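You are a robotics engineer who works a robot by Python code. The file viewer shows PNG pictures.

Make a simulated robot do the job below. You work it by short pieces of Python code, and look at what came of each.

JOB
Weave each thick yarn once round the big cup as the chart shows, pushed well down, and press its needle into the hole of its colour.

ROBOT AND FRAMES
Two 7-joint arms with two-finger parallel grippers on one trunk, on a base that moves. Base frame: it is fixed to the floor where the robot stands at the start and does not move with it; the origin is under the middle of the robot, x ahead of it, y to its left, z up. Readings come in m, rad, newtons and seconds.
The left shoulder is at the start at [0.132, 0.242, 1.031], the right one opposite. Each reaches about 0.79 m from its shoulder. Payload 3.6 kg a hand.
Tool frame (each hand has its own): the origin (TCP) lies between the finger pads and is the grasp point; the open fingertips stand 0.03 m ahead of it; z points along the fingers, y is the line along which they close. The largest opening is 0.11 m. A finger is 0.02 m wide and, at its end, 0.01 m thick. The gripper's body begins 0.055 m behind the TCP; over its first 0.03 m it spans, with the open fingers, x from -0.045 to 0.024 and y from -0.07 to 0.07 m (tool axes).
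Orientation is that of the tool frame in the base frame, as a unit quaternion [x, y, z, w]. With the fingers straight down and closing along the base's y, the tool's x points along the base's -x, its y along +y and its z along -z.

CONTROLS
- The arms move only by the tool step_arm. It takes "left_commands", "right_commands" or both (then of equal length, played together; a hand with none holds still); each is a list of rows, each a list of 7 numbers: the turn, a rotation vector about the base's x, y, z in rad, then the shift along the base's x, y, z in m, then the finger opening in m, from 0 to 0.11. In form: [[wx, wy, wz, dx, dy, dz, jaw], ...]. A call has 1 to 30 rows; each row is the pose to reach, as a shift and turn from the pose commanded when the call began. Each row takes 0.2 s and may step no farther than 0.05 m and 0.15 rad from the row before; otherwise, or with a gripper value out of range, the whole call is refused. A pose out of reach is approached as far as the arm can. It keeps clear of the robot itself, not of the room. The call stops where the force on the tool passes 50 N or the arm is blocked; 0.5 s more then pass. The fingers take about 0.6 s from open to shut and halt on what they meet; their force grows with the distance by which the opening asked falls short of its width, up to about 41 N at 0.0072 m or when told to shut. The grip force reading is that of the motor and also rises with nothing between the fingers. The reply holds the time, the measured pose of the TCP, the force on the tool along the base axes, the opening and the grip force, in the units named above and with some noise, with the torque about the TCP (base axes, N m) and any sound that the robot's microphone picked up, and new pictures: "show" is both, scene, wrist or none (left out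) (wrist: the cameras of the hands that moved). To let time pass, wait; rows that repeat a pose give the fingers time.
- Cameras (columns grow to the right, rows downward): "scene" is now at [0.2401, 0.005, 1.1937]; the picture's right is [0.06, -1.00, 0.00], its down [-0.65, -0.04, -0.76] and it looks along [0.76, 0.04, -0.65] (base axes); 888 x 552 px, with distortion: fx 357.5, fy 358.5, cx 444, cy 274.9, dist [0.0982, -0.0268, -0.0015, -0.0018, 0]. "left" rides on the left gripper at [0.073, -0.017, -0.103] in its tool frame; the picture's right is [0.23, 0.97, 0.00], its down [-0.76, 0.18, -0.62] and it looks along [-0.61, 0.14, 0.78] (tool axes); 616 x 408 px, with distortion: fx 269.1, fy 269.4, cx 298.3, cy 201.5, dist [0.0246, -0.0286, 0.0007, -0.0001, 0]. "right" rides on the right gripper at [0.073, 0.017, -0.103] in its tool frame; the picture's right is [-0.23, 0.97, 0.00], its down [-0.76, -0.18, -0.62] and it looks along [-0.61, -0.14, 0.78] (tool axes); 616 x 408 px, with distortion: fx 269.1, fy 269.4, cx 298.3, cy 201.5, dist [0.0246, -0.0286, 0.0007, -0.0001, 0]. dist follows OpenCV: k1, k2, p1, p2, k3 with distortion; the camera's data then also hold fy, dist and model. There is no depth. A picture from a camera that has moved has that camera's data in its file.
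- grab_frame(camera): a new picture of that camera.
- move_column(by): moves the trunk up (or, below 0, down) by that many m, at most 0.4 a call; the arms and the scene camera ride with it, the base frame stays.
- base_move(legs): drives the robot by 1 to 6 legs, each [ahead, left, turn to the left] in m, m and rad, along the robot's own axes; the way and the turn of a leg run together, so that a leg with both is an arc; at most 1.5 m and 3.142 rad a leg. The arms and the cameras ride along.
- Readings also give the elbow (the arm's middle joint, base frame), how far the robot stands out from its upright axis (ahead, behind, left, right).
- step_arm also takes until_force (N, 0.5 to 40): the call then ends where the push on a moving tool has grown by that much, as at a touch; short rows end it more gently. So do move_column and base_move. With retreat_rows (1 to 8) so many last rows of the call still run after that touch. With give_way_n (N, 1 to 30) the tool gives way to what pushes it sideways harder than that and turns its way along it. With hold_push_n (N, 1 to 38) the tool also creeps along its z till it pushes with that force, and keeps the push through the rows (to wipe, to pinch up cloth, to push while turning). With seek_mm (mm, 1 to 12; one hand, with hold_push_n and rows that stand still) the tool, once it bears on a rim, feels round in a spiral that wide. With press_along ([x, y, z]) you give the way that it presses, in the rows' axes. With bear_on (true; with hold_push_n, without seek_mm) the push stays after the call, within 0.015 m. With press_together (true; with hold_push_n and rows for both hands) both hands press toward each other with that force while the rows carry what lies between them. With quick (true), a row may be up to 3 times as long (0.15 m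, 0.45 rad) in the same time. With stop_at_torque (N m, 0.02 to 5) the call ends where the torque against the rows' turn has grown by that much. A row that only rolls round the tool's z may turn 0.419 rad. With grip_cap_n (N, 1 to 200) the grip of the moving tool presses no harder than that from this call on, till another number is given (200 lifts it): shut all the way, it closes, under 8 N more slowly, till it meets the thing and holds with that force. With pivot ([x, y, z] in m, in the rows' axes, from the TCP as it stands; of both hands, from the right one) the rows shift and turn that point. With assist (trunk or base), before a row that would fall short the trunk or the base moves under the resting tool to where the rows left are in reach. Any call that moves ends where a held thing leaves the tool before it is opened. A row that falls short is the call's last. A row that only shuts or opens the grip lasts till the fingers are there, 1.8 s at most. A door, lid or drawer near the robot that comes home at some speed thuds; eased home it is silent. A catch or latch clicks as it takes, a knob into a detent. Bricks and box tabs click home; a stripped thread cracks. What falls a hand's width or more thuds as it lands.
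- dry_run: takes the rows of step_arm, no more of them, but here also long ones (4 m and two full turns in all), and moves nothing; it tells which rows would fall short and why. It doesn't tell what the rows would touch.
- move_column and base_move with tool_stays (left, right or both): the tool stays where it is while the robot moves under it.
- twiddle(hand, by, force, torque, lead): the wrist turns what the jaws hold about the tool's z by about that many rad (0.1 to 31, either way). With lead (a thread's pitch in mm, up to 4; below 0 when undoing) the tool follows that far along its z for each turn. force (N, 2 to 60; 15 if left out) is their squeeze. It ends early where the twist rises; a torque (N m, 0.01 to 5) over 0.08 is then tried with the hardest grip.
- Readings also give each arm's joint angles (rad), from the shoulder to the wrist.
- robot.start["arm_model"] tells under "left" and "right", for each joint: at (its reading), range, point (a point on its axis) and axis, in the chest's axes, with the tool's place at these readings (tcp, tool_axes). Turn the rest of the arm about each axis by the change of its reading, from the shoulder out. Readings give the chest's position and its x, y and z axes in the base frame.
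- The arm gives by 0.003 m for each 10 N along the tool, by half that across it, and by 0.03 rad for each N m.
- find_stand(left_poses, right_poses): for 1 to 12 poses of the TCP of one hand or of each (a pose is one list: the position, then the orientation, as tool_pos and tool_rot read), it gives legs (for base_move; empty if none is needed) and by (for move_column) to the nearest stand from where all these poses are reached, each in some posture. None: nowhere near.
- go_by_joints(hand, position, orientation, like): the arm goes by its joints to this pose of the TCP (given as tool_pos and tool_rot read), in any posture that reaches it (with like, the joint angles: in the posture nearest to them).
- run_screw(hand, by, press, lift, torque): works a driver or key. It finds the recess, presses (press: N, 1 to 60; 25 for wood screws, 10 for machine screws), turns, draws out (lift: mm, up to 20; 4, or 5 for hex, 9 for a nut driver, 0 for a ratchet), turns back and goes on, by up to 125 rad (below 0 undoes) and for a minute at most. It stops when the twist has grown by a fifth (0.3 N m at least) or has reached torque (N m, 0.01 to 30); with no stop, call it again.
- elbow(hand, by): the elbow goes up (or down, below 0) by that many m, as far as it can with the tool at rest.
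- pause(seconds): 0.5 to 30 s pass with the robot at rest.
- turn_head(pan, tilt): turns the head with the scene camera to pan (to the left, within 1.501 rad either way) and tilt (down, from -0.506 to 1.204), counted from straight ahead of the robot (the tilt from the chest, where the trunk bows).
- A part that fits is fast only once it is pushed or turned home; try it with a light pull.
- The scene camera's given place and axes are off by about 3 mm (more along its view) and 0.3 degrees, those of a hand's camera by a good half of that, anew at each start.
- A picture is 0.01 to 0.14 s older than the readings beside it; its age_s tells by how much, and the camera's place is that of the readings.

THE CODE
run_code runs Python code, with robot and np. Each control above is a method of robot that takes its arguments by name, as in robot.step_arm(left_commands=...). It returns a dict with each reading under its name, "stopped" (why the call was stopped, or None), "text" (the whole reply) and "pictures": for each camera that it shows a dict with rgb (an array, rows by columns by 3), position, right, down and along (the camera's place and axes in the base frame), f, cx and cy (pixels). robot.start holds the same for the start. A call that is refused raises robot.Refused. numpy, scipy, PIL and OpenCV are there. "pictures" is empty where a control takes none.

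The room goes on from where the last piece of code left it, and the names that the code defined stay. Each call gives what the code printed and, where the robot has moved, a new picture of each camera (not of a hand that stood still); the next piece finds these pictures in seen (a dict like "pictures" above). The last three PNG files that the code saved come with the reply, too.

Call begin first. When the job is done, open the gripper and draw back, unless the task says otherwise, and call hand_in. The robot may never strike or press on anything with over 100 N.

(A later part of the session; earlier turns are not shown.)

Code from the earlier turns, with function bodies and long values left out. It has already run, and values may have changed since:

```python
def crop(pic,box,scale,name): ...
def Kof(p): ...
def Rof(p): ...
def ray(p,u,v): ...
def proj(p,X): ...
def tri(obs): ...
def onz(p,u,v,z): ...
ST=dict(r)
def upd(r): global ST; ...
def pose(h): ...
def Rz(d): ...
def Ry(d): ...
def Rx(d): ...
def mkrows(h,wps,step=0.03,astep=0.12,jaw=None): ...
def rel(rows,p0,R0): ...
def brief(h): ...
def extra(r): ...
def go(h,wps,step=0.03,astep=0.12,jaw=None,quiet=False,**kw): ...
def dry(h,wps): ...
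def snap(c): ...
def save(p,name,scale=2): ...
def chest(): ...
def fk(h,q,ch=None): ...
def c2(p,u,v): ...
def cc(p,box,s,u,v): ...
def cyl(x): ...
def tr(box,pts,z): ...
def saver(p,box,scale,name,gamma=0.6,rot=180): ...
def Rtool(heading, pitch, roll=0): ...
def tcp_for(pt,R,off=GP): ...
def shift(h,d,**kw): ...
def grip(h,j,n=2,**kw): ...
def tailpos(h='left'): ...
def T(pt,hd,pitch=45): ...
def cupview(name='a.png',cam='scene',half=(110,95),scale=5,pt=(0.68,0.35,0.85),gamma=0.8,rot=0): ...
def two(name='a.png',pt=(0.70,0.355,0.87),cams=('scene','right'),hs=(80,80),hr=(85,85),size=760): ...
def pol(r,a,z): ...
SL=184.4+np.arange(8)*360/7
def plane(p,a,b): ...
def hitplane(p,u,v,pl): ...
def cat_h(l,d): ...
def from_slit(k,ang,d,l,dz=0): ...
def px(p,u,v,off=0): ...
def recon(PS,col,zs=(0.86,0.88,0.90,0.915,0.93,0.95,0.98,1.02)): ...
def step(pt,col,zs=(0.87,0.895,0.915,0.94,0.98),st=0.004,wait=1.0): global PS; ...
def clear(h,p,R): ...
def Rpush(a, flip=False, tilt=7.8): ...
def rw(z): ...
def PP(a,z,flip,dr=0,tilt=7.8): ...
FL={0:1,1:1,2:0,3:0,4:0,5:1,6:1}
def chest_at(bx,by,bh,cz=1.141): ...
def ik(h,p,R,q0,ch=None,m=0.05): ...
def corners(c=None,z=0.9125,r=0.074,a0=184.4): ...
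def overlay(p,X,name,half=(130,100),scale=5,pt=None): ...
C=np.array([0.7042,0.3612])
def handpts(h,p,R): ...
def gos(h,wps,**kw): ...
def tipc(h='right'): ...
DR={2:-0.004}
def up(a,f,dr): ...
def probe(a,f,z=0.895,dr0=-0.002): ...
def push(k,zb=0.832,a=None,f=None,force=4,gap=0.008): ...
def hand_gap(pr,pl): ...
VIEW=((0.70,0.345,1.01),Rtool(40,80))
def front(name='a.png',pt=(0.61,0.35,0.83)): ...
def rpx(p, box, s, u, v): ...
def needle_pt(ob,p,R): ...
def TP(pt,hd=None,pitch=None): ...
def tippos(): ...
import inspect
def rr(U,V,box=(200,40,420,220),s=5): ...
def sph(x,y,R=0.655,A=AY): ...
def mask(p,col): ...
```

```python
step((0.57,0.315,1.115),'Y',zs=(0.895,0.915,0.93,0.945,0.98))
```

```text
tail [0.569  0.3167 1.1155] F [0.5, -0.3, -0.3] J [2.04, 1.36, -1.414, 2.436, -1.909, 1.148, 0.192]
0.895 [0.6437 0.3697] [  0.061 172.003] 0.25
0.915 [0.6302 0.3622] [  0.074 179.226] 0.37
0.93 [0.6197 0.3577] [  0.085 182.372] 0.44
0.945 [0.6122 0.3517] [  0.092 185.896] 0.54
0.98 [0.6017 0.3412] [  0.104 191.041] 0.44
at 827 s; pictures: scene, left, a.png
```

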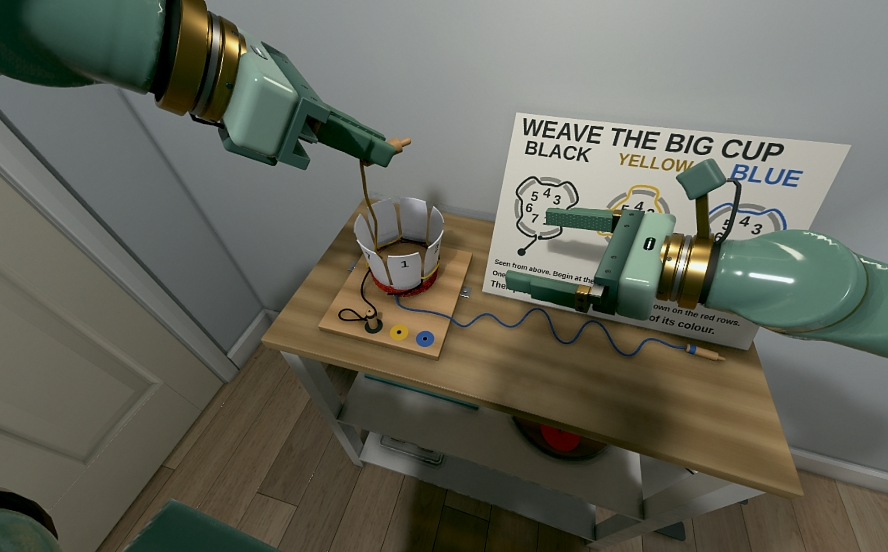

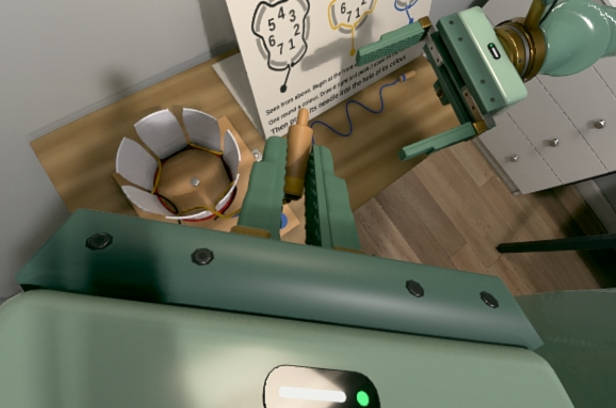

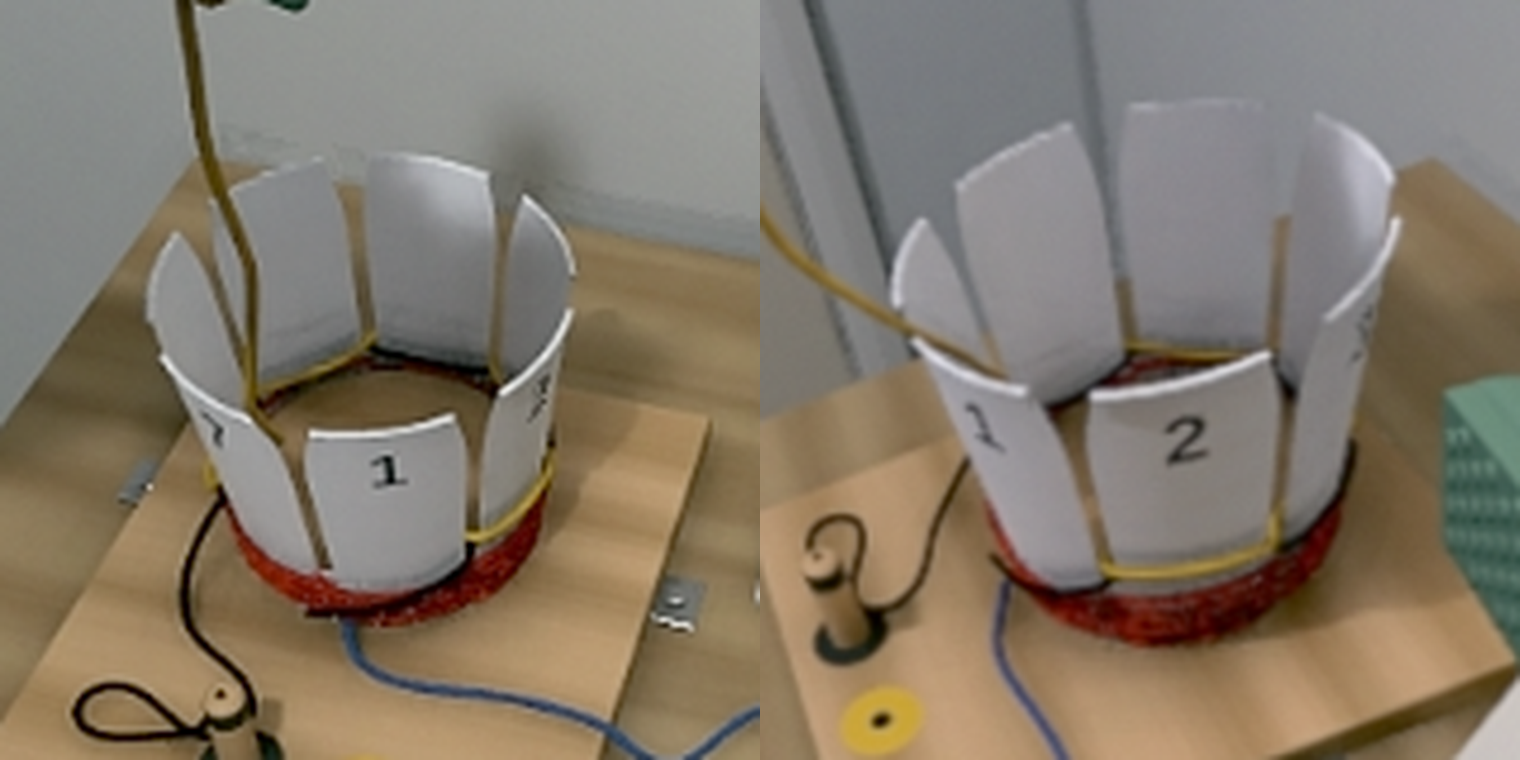

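```python
gos('right',[((0.67,0.07,1.0),Rtool(95,15))],step=0.02,quiet=True)
HD,PT=-45,45
step((0.555,0.275,1.085),'Y',zs=(0.895,0.915,0.93));step((0.525,0.245,1.01),'Y',zs=(0.895,0.915,0.93));print(hand_gap())
```

```text
tail [0.5541 0.2741 1.0846] F [-0.4, -0.1, -0.1] J [2.025, 1.199, -1.477, 2.457, -1.977, 1.206, 0.26]
0.895 [0.6227 0.3457] [  0.083 190.768] 0.5
0.915 [0.6062 0.3352] [  0.101 194.859] 0.55
0.93 [0.5957 0.3292] [  0.113 196.432] 0.62
NOT MOVED: left hand would fall short: row 1 (row 1: joint 4 at its end (1 is at the shoulder); short by 0.058 m and 0.0 rad; the last pose is in reach with the trunk moved by 0.1 m; with assist the robot looks for a place from which the rows are in reach)
Traceback (most recent call last):
  File "code139", line 3, in <module>
    step((0.555,0.275,1.085),'Y',zs=(0.895,0.915,0.93));step((0.525,0.245,1.01),'Y',zs=(0.895,0.915,0.93));print(hand_gap())
                                                        ~~~~^^^^^^^^^^^^^^^^^^^^^^^^^^^^^^^^^^^^^^^^^^^^^^
  File "code49", line 4, in step
    r=gos('left',[T(pt,HD,PT)],step=st,quiet=True)
  File "code70", line 11, in gos
    if r is None: raise RuntimeError('move refused by own check')
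                  ^^^^^^^^^^^^^^^^^^^^^^^^^^^^^^^^^^^^^^^^^^^^^^^
RuntimeError: move refused by own check
at 832 s; pictures: scene, right, left, a.png
```

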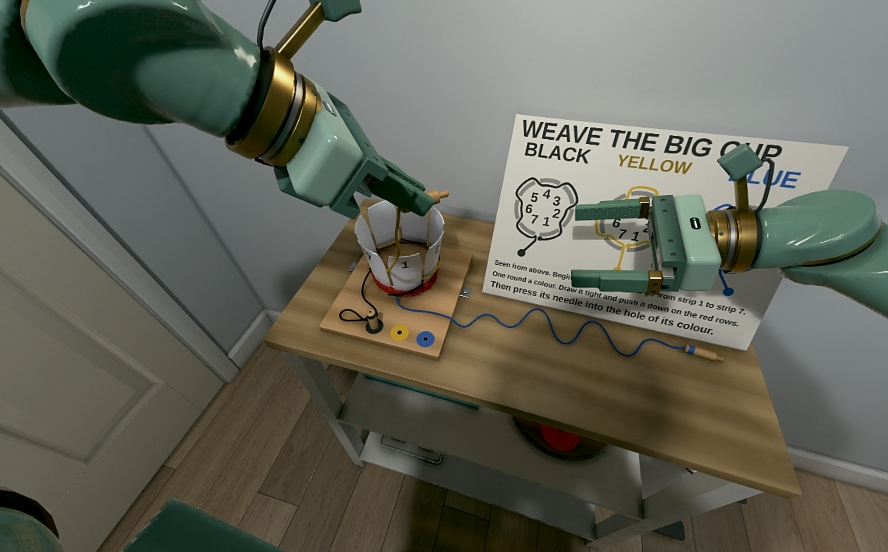

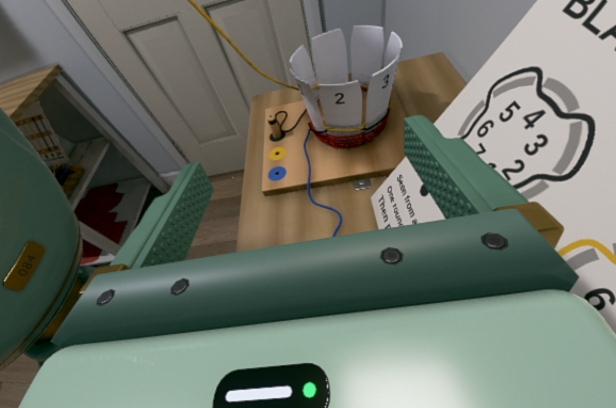

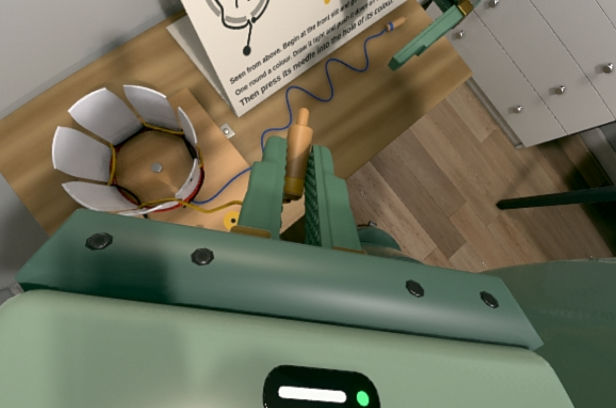

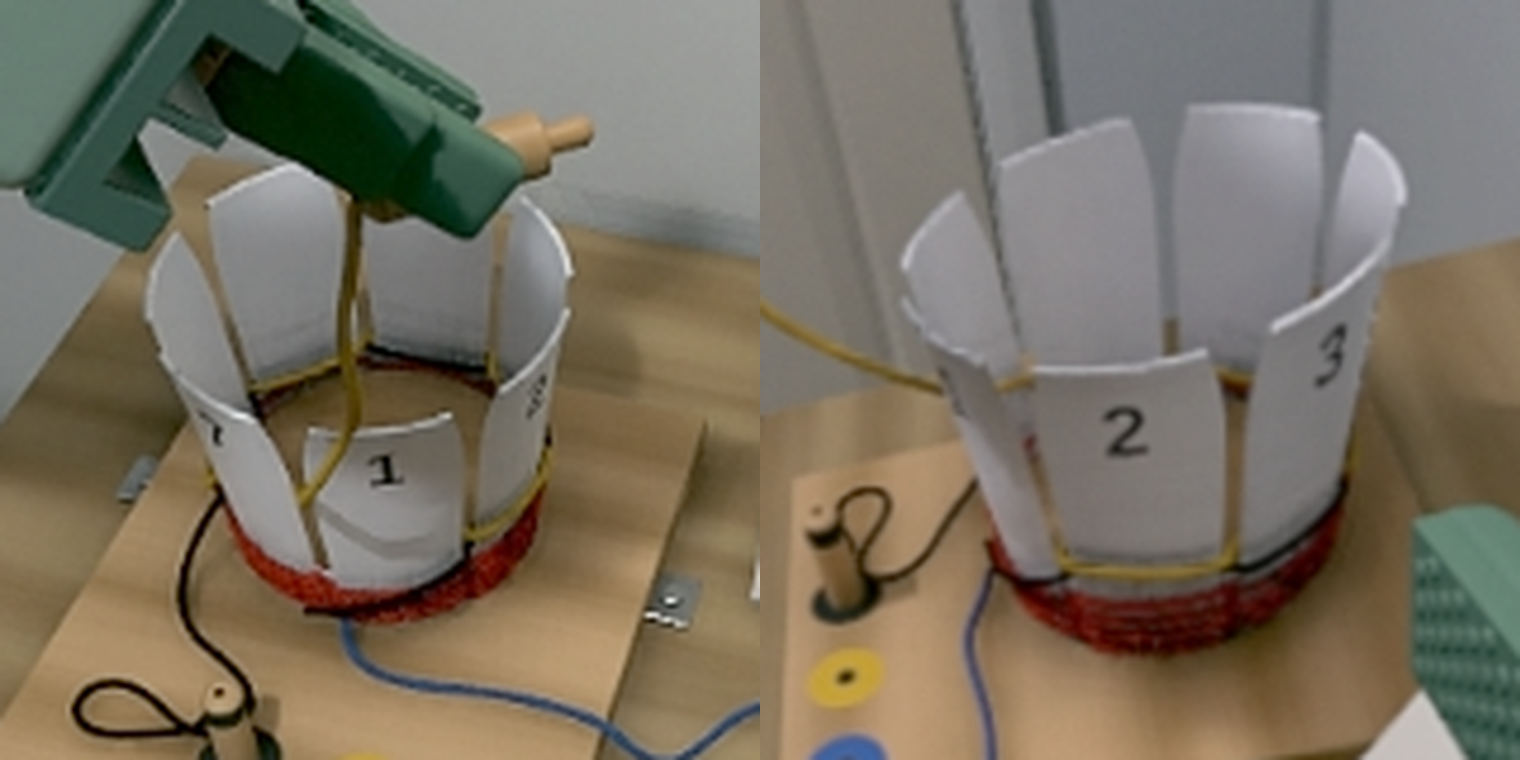

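```python
for hd_,pt_ in [(-45,70),(-45,80),(-35,65),(-30,80)]:
    w=[T((0.555,0.25,1.02),-45,60),T((0.54,0.215,0.93),hd_,pt_),T((0.515,0.19,0.83),hd_,pt_),T((0.49,0.17,0.80),hd_,pt_),T((0.44,0.11,0.795),hd_,pt_)]
    print(hd_,pt_,dry('left',w)[:200],[float(round(clear('left',*x)['table'],3)) for x in w])
```

```text
-45 70 every row is in reach [0.218, 0.121, 0.021, -0.005, 0.047]
-45 80 every row is in reach [0.218, 0.113, 0.013, -0.004, 0.05]
-35 65 every row is in reach [0.218, 0.126, 0.026, -0.004, 0.04]
-30 80 every row is in reach [0.218, 0.113, 0.013, -0.005, 0.043]
at 832 s; pictures: scene
```

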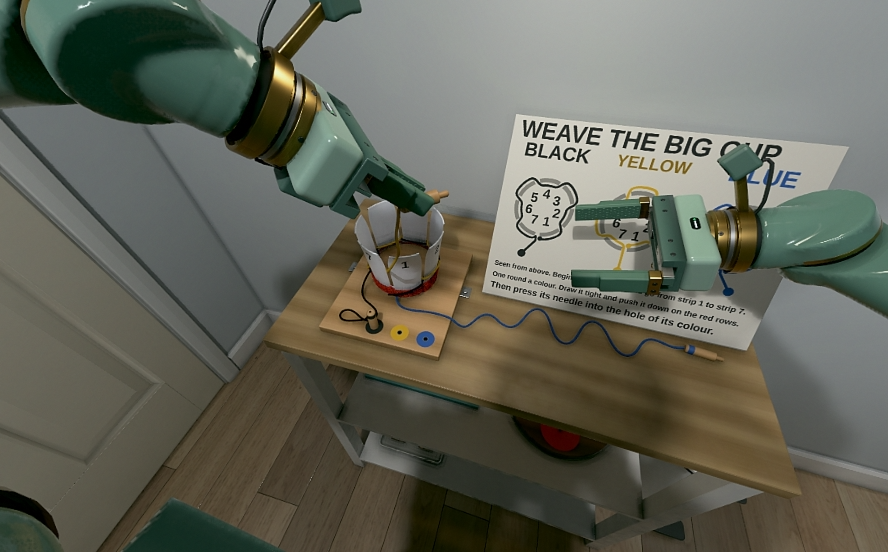

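```python
HD,PT=-42,67
gos('left',[T((0.555,0.25,1.02),-45,60),T((0.535,0.21,0.93),HD,PT),T((0.50,0.18,0.83),HD,PT)],step=0.006)
gos('left',[T((0.435,0.105,0.80),HD,PT)],step=0.004,until_force=2.5)
upd(robot.pause(seconds=1));print(tailpos(),ST['left_mean force']);PS=two()
```

```text
left: p=[0.5091 0.1736 0.8474] q=[ 0.915 -0.352  0.185  0.071] F=[-0.2, -0.8, -0.3] M=[0.03, -0.03, 0.03] open=0.0124 gf=41.3 J=[1.627, 0.574, -1.929, 2.33, -2.726, 1.389, 0.805] stop=None
["stopped in row 16 (left hand): the force on the tool changed by as much as was asked; the commanded pose now lies on the row's line, as far along as the tool got"]
left: p=[0.4745 0.1323 0.8348] q=[ 0.915 -0.353  0.185  0.07 ] F=[2.0, 1.5, 0.6] M=[0.05, 0.0, 0.0] open=0.0124 gf=40.6 J=[2.016, 0.105, -2.346, 2.323, -2.724, 1.054, 1.559] stop=stopped in row 16 (left hand): the force on the tool changed by as much as was asked; the commanded pose now lies on the row's line, as far along as the tool got
[0.4664 0.1399 0.8152] [1.2, 1.58, 0.26]
at 848 s; pictures: scene, left, a.png
```

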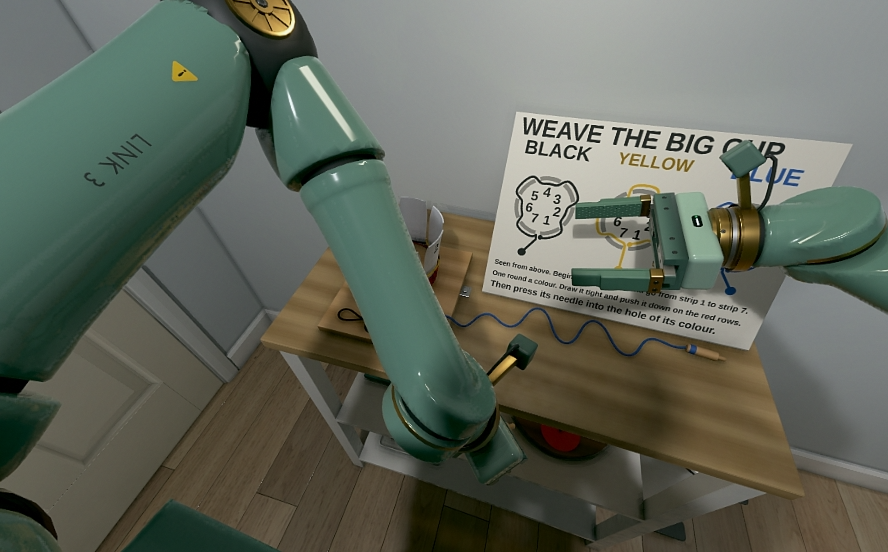

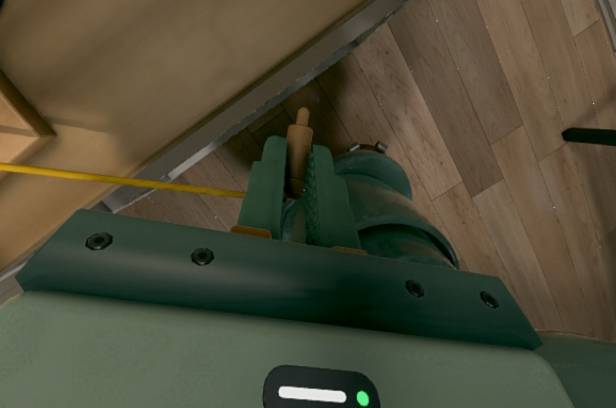

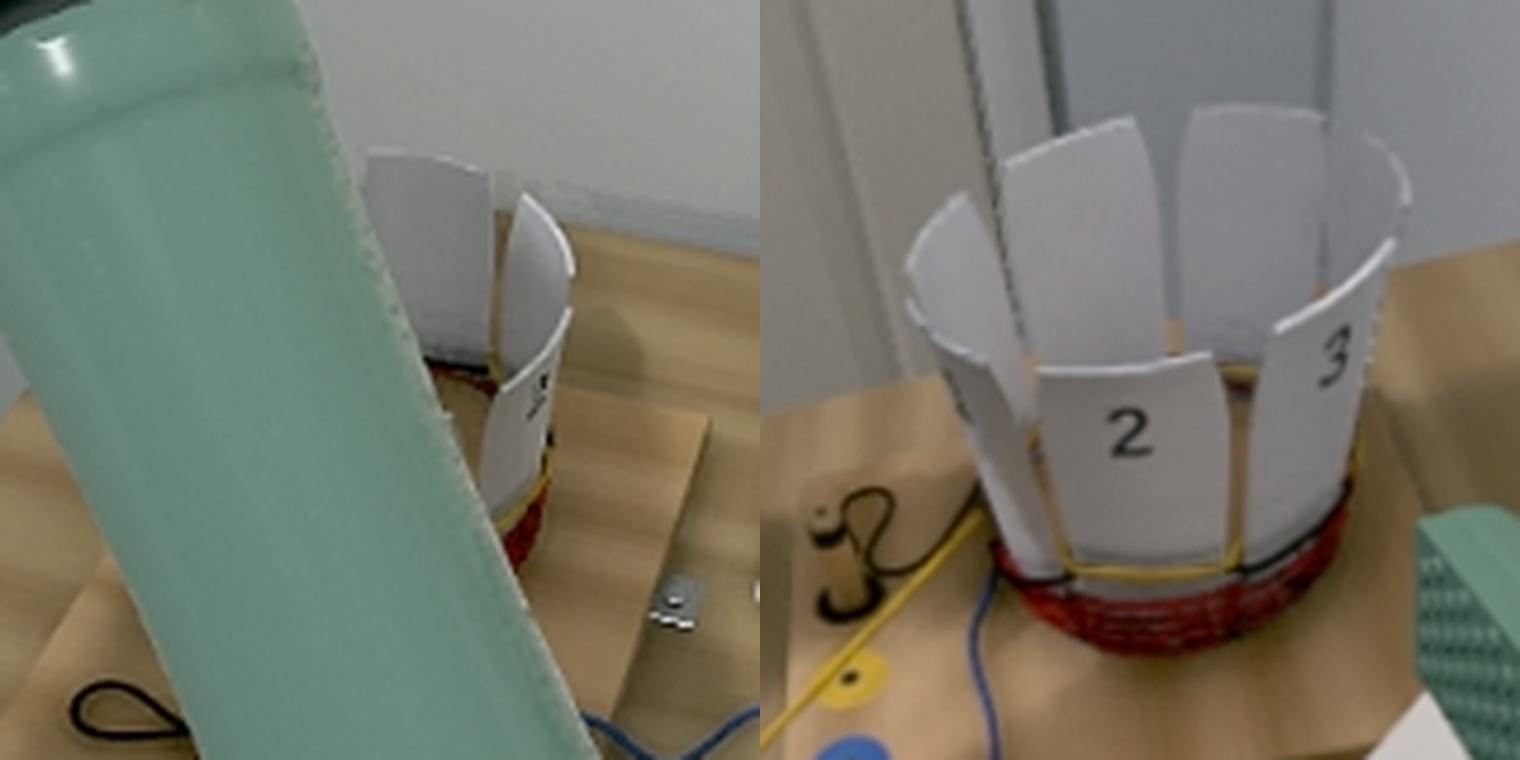

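```python
gos('left',[T((0.48,0.16,0.85),HD,PT)],step=0.006,quiet=True)
gos('right',[((0.60,-0.05,1.05),Rtool(80,25)),((0.56,-0.18,1.09),Rtool(55,45))],step=0.03,quiet=True)
r=robot.base_move(legs=[[-0.17,0.06,0]],tool_stays='left');upd(r);print(extra(r),ST['robot x, y, heading'],tailpos(),brief('left'))
for hd_,pt_ in [(-45,70),(-60,75),(-50,85)]:
    w=[T((0.445,0.22,0.90),hd_,pt_),T((0.41,0.29,0.94),hd_,pt_),T((0.405,0.357,0.955),hd_,pt_),T((0.42,0.45,0.94),hd_,pt_),T((0.495,0.55,0.88),-50,72)]
    print(hd_,pt_,dry('left',w)[:200])
```

```text
[] [-0.0317, 0.1706, 0.0] [0.4806 0.1587 0.8488] left: p=[0.4888 0.1515 0.8685] q=[ 0.915 -0.349  0.188  0.075] F=[0.0, 0.3, 0.3] M=[-0.02, -0.02, 0.01] open=0.0124 gf=40.8 J=[2.066, 0.098, -2.288, 1.681, -1.862, 0.684, 0.771] stop=None
-45 70 every row is in reach
-60 75 every row is in reach
-50 85 every row is in reach
at 858 s; pictures: scene, right, left
```

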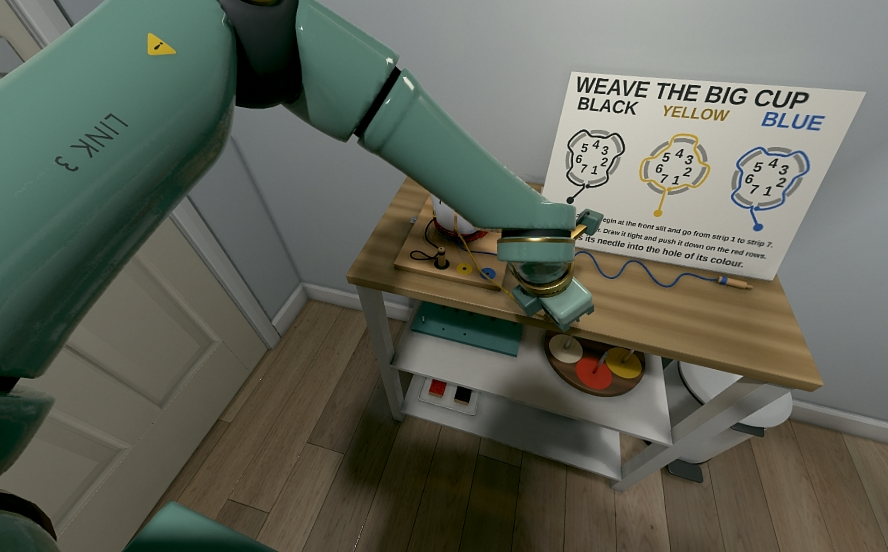

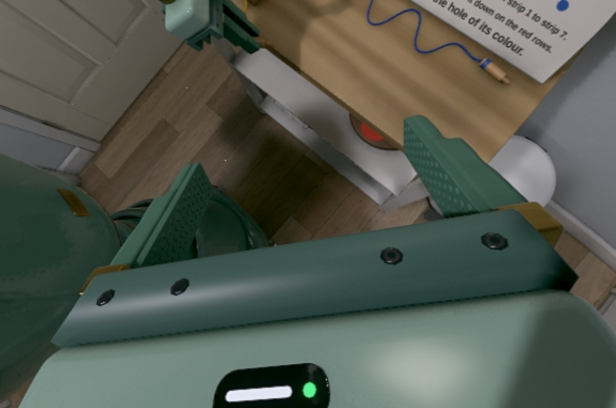

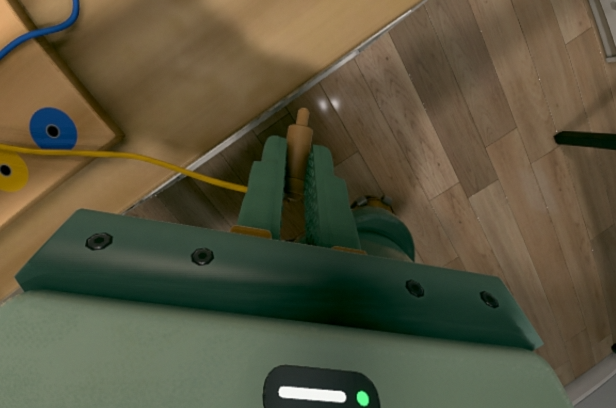

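```python
gos('left',[T((0.445,0.20,0.905),-55,70),T((0.412,0.28,0.955),-65,72),T((0.404,0.357,0.97),-70,72)],step=0.006,quiet=True)
upd(robot.pause(seconds=0.5));print(tailpos(),ST['left_mean force'])
p=snap('scene');u,v=proj(p,(0.58,0.36,0.84))[0].astype(int);crop(p,(u-90,v-80,u+90,v+80),5,'a.png')
pl=snap('left');save(pl,'b.png',2)
```

```text
[0.4044 0.3577 0.9704] [-0.02, -0.03, 0.24]
at 868 s; pictures: scene, left, a.png, b.png
```

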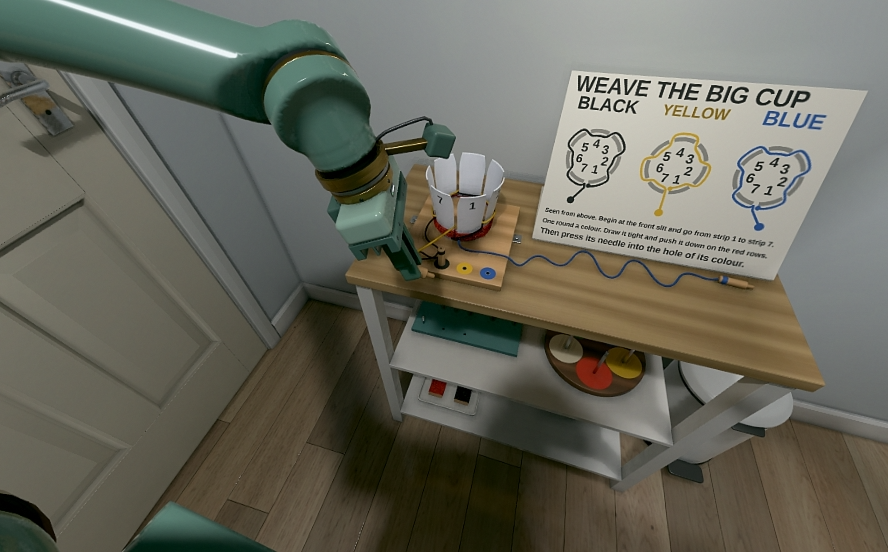

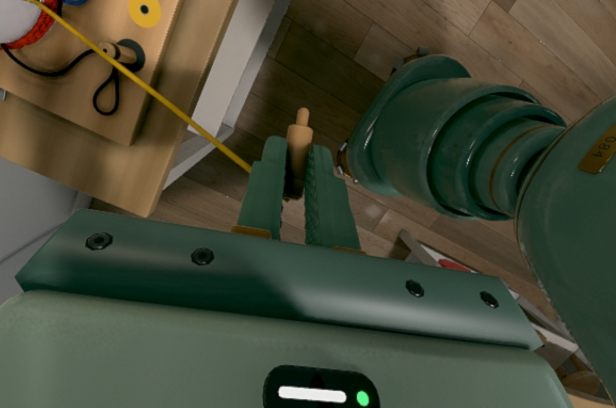

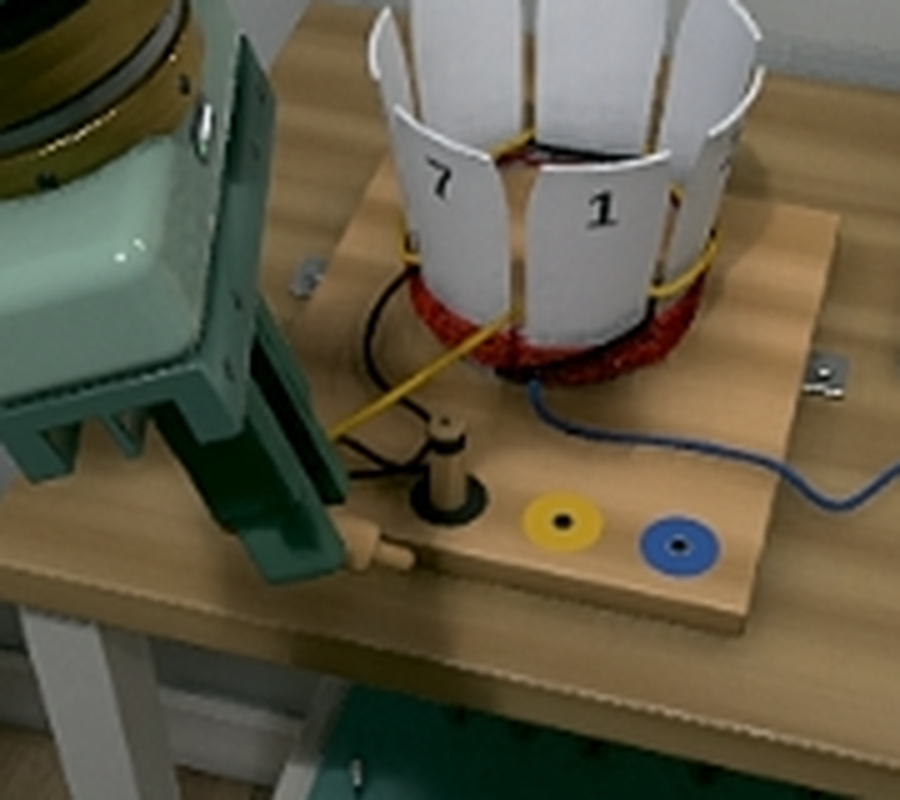

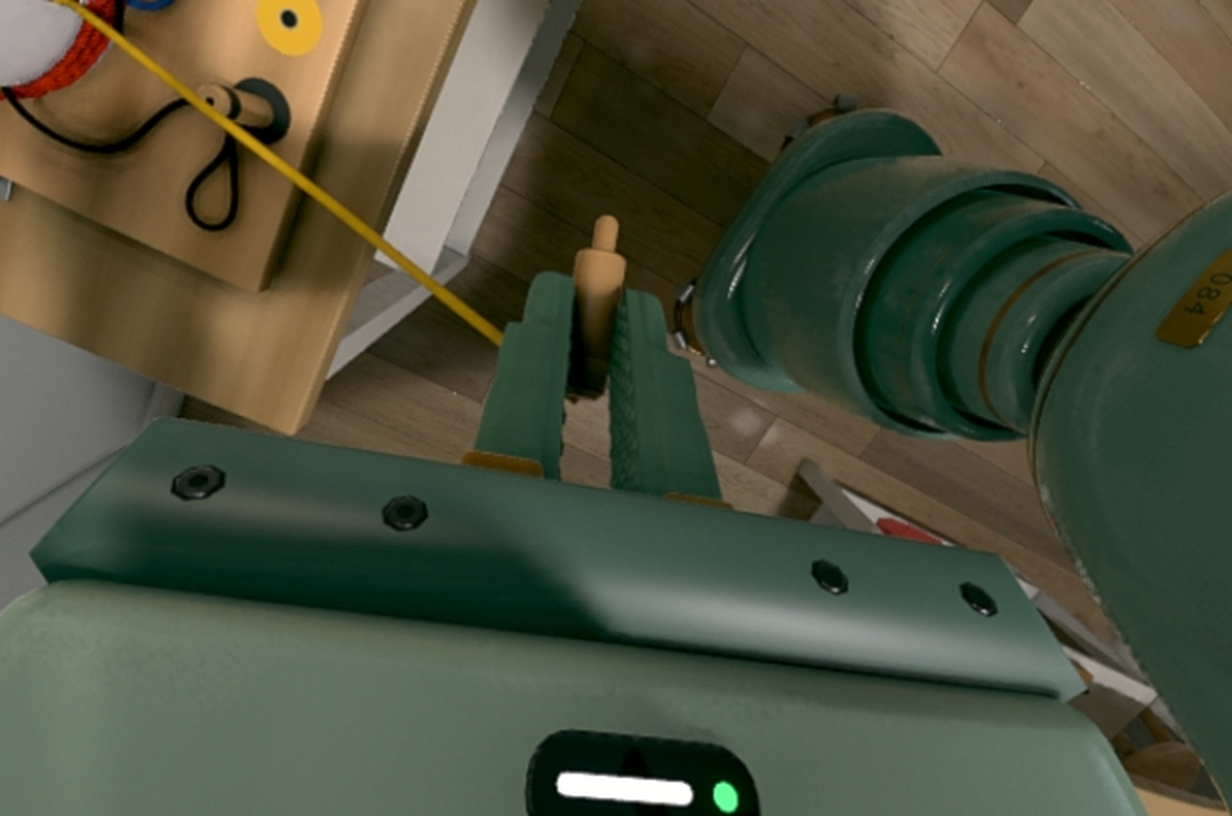

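```python
gos('left',[T((0.42,0.46,0.94),-60,72),T((0.485,0.548,0.875),-50,72)],step=0.006,quiet=True)
print(tailpos(),ST['left_ft_force'])
r=robot.base_move(legs=[[0.165,0.06,0]],tool_stays='left');upd(r);print(extra(r),ST['robot x, y, heading'],tailpos(),brief('left'))
if not r['stopped']:
    r=robot.base_move(legs=[[0,0,0.255],[0.041,0.145,0]],tool_stays='left');upd(r);print(extra(r),ST['robot x, y, heading'],tailpos(),brief('left'))
r=robot.turn_head(pan=-0.2,tilt=0.9);upd(r)
print(brief('right'),ST['chest position'])
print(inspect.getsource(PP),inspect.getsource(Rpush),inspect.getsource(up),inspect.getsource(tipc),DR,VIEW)
```

```text
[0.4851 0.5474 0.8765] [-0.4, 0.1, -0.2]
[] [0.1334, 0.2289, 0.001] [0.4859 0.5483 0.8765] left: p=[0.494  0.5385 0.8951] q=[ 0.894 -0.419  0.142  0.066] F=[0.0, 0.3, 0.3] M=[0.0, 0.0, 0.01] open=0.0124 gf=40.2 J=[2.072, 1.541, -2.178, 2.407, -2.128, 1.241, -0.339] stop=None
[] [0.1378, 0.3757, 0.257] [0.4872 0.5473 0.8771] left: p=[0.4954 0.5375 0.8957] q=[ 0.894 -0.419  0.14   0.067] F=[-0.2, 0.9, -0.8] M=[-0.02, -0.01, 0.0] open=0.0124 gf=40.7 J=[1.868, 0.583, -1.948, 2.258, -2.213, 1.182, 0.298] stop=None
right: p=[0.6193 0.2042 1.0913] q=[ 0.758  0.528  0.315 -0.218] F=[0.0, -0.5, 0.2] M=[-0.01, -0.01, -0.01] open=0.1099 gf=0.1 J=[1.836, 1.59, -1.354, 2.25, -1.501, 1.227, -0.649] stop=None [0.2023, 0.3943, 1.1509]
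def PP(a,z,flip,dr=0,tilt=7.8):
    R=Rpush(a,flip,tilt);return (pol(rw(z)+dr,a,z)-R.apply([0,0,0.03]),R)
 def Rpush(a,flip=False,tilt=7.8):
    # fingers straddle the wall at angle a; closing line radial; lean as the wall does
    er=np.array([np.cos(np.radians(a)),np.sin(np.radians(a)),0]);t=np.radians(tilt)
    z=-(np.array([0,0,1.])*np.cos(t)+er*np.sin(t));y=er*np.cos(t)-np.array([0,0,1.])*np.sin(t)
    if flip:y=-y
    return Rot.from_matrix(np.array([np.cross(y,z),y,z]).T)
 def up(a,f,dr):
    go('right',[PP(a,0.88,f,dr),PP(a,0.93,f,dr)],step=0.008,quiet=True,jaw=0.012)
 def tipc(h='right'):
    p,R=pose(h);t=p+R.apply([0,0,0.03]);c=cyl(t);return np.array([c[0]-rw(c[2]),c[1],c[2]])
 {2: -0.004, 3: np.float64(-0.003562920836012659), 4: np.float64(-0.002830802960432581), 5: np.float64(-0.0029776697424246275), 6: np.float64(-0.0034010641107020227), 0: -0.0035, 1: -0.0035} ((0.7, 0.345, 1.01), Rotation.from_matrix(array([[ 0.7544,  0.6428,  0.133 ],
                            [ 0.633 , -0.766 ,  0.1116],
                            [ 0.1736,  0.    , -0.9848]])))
at 889 s; pictures: scene, right, left
```

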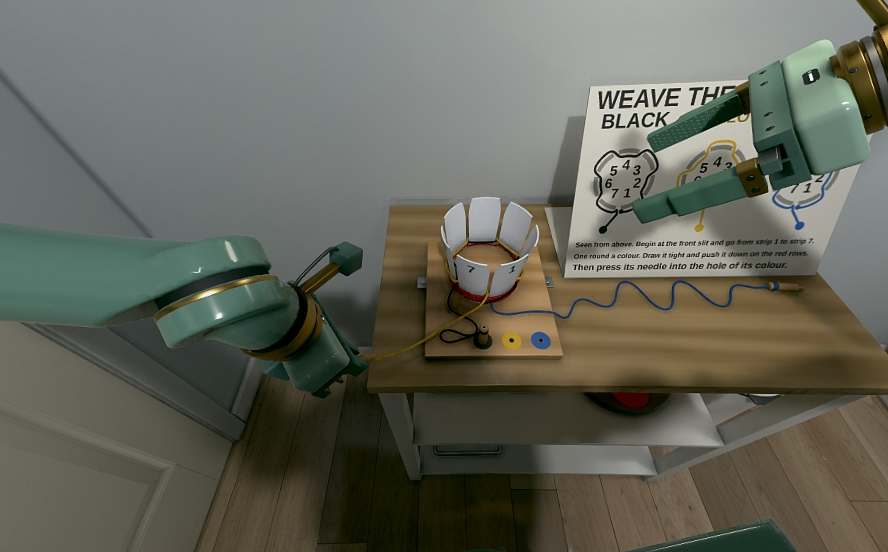

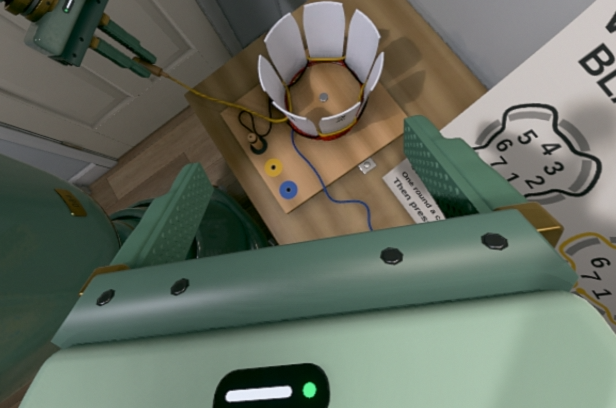

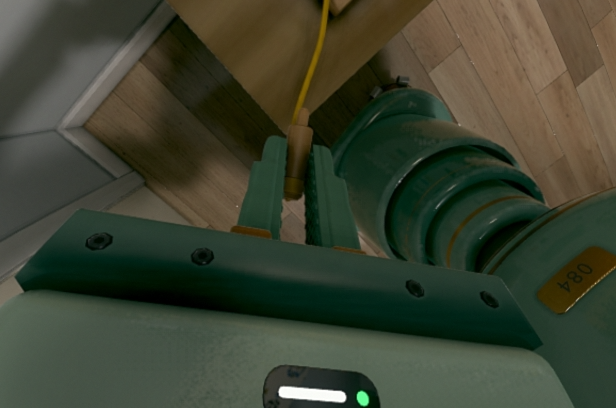

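```python
HD,PT=-50,65
gos('left',[T((0.475,0.55,0.85),HD,PT)],step=0.006,quiet=True)
gos('right',[((0.66,0.30,1.06),Rtool(55,65)),VIEW],step=0.02)
pr=snap('right');u,v=proj(pr,(C[0],C[1],0.85))[0].astype(int);print(u,v);crop(pr,(u-130,v-110,u+130,v+110),4,'a.png')
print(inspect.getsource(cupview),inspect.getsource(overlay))
```

```text
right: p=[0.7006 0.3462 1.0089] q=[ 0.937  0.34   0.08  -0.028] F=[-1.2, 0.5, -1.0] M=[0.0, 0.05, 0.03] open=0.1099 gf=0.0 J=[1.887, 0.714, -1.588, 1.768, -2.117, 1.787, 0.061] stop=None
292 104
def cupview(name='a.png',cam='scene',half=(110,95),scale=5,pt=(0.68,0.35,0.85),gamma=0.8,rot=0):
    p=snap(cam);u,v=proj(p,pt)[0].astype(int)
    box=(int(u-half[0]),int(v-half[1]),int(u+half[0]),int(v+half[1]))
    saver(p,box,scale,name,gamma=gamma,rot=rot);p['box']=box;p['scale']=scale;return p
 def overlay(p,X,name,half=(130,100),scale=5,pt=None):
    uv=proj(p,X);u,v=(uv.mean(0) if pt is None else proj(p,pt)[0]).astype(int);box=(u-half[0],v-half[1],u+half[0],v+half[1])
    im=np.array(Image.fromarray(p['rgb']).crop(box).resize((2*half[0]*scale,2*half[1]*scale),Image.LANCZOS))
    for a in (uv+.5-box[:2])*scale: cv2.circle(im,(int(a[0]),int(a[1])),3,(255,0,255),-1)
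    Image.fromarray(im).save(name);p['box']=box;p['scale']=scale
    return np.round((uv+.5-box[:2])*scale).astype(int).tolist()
at 893 s; pictures: scene, right, left, a.png
```

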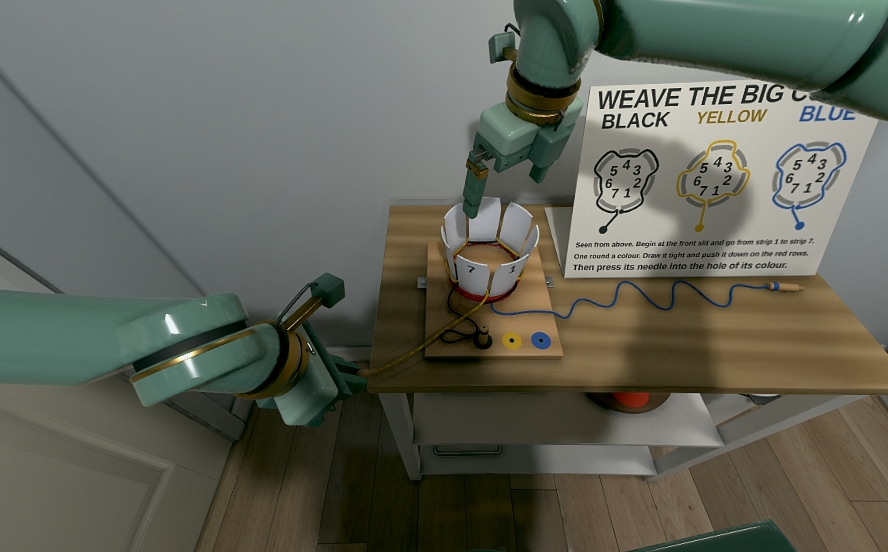

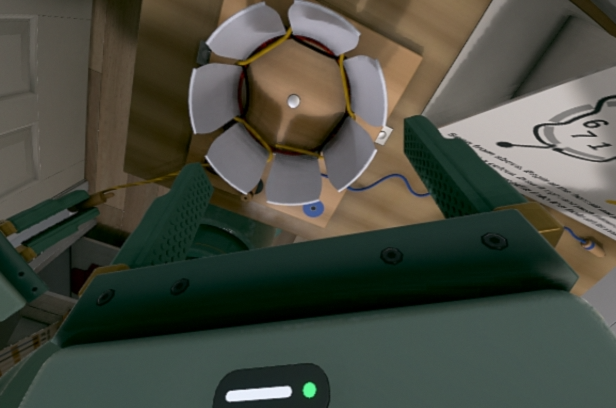

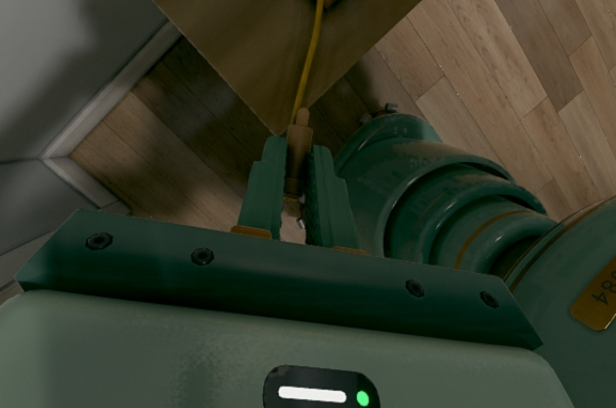

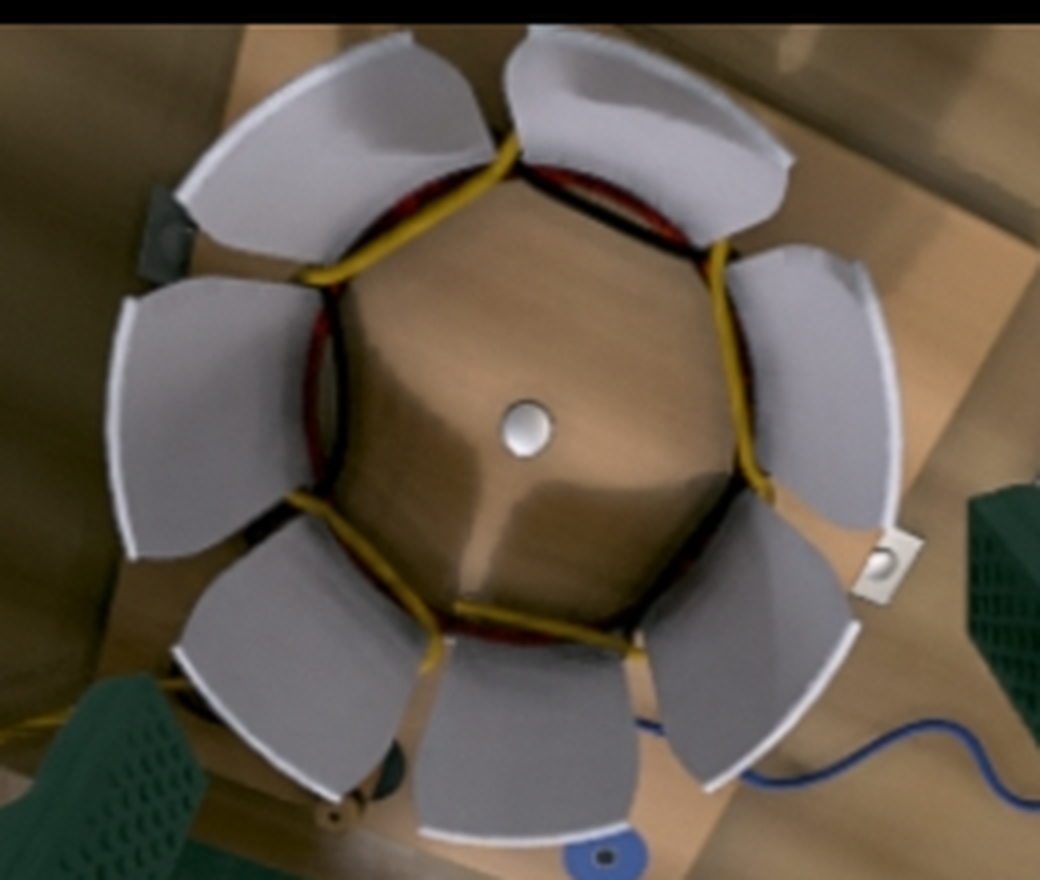

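```python
gos('right',[((0.72,0.31,0.98),Rtool(20,88))],step=0.02,jaw=0.018,quiet=True)
push(2);push(3);push(4)
ps=cupview('a.png')
```

```text
2 down to [ -0.0042 287.0922   0.8353] [1.4, 0.1, 2.4] False
3 down to [ -0.0015 337.5396   0.8357] [1.4, -0.6, 1.7] True
4 down to [-0.0033 29.9325  0.8345] [1.5, 0.5, -0.2] True
at 931 s; pictures: scene, right, a.png
```

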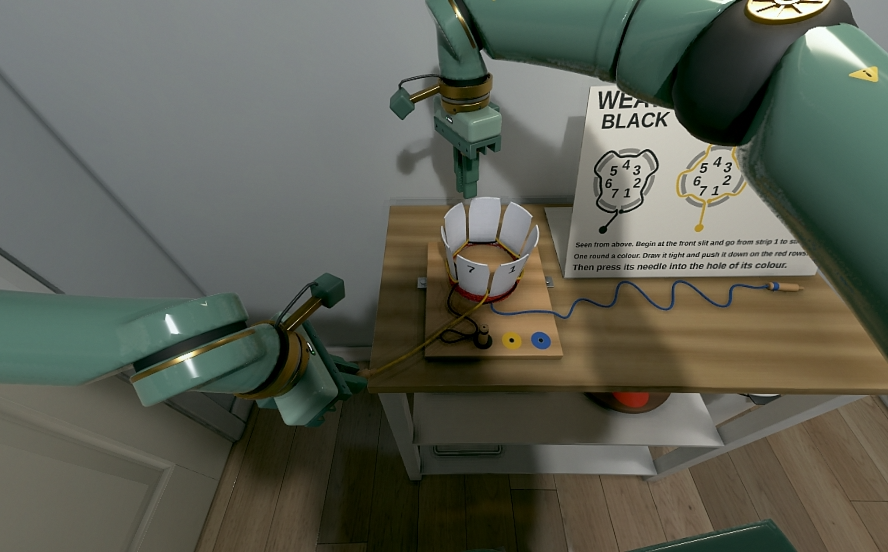

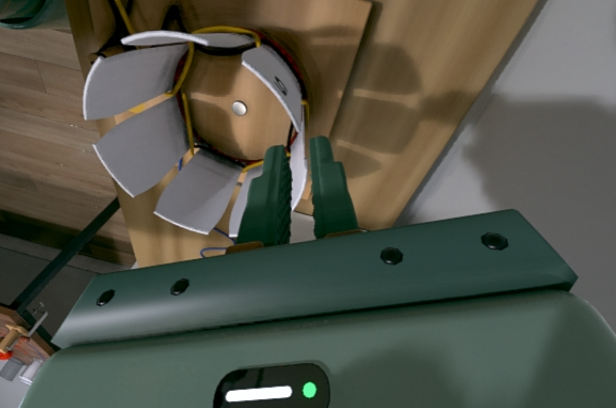

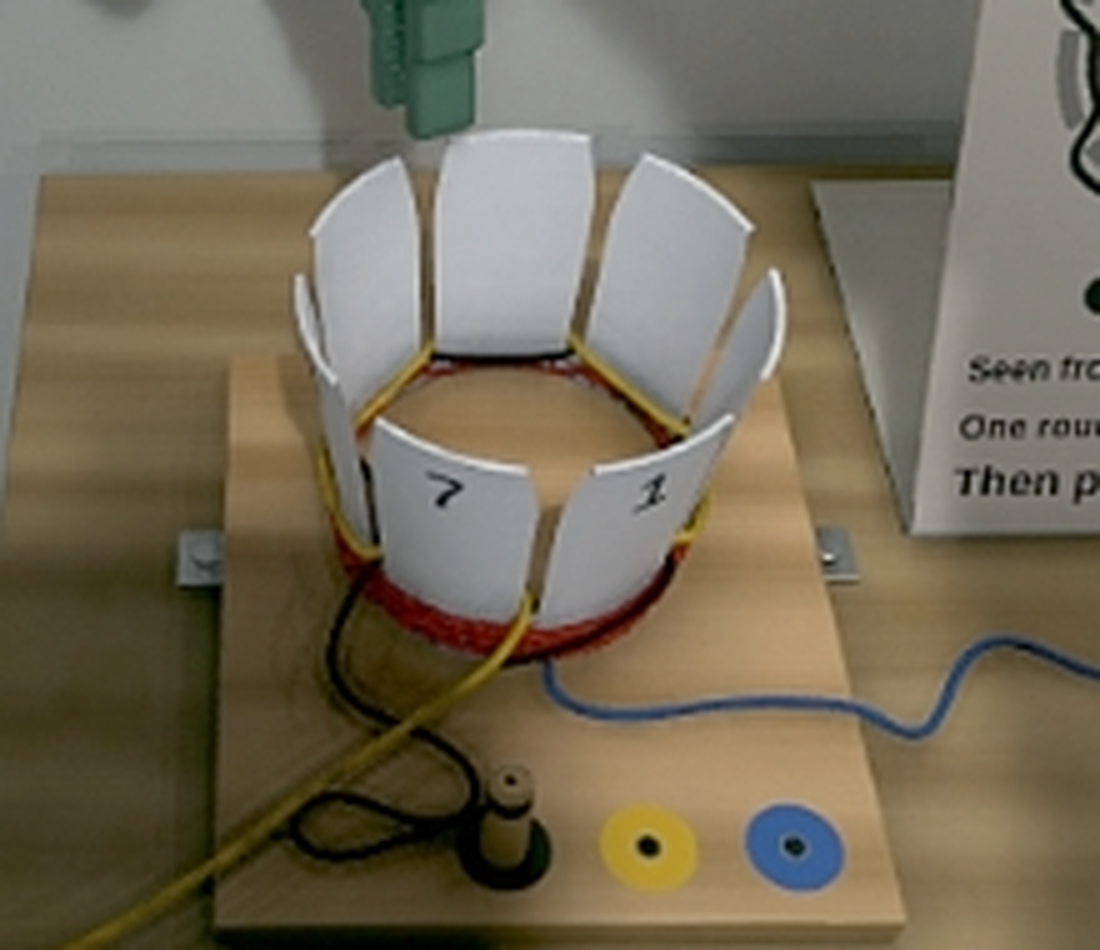

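```python
for k in (5,6,0,1): print(k,round(hand_gap(PP(SL[k],0.835,FL[k],DR[k]),pose('left')),3),round(hand_gap(PP(SL[k],0.93,FL[k],DR[k]),pose('left')),3))
gos('right',[((0.73,0.41,0.985),Rtool(55,90))],step=0.02,quiet=True)
push(5);push(6)
print(dry('right',[((0.65,0.38,0.98),Rtool(70,90)),PP(SL[0],0.93,1,DR[0]),PP(SL[0],0.833,1,DR[0])]))
ps=cupview('a.png')
```

```text
5 0.117 0.127
6 0.097 0.076
0 0.109 0.112
1 0.175 0.189
5 down to [-0.0031 81.2168  0.8353] [0.1, 0.6, -0.4] True
6 down to [ -0.0022 134.1099   0.8342] [-0.1, -0.2, 0.5] True
every row is in reach
at 960 s; pictures: scene, right, a.png
```

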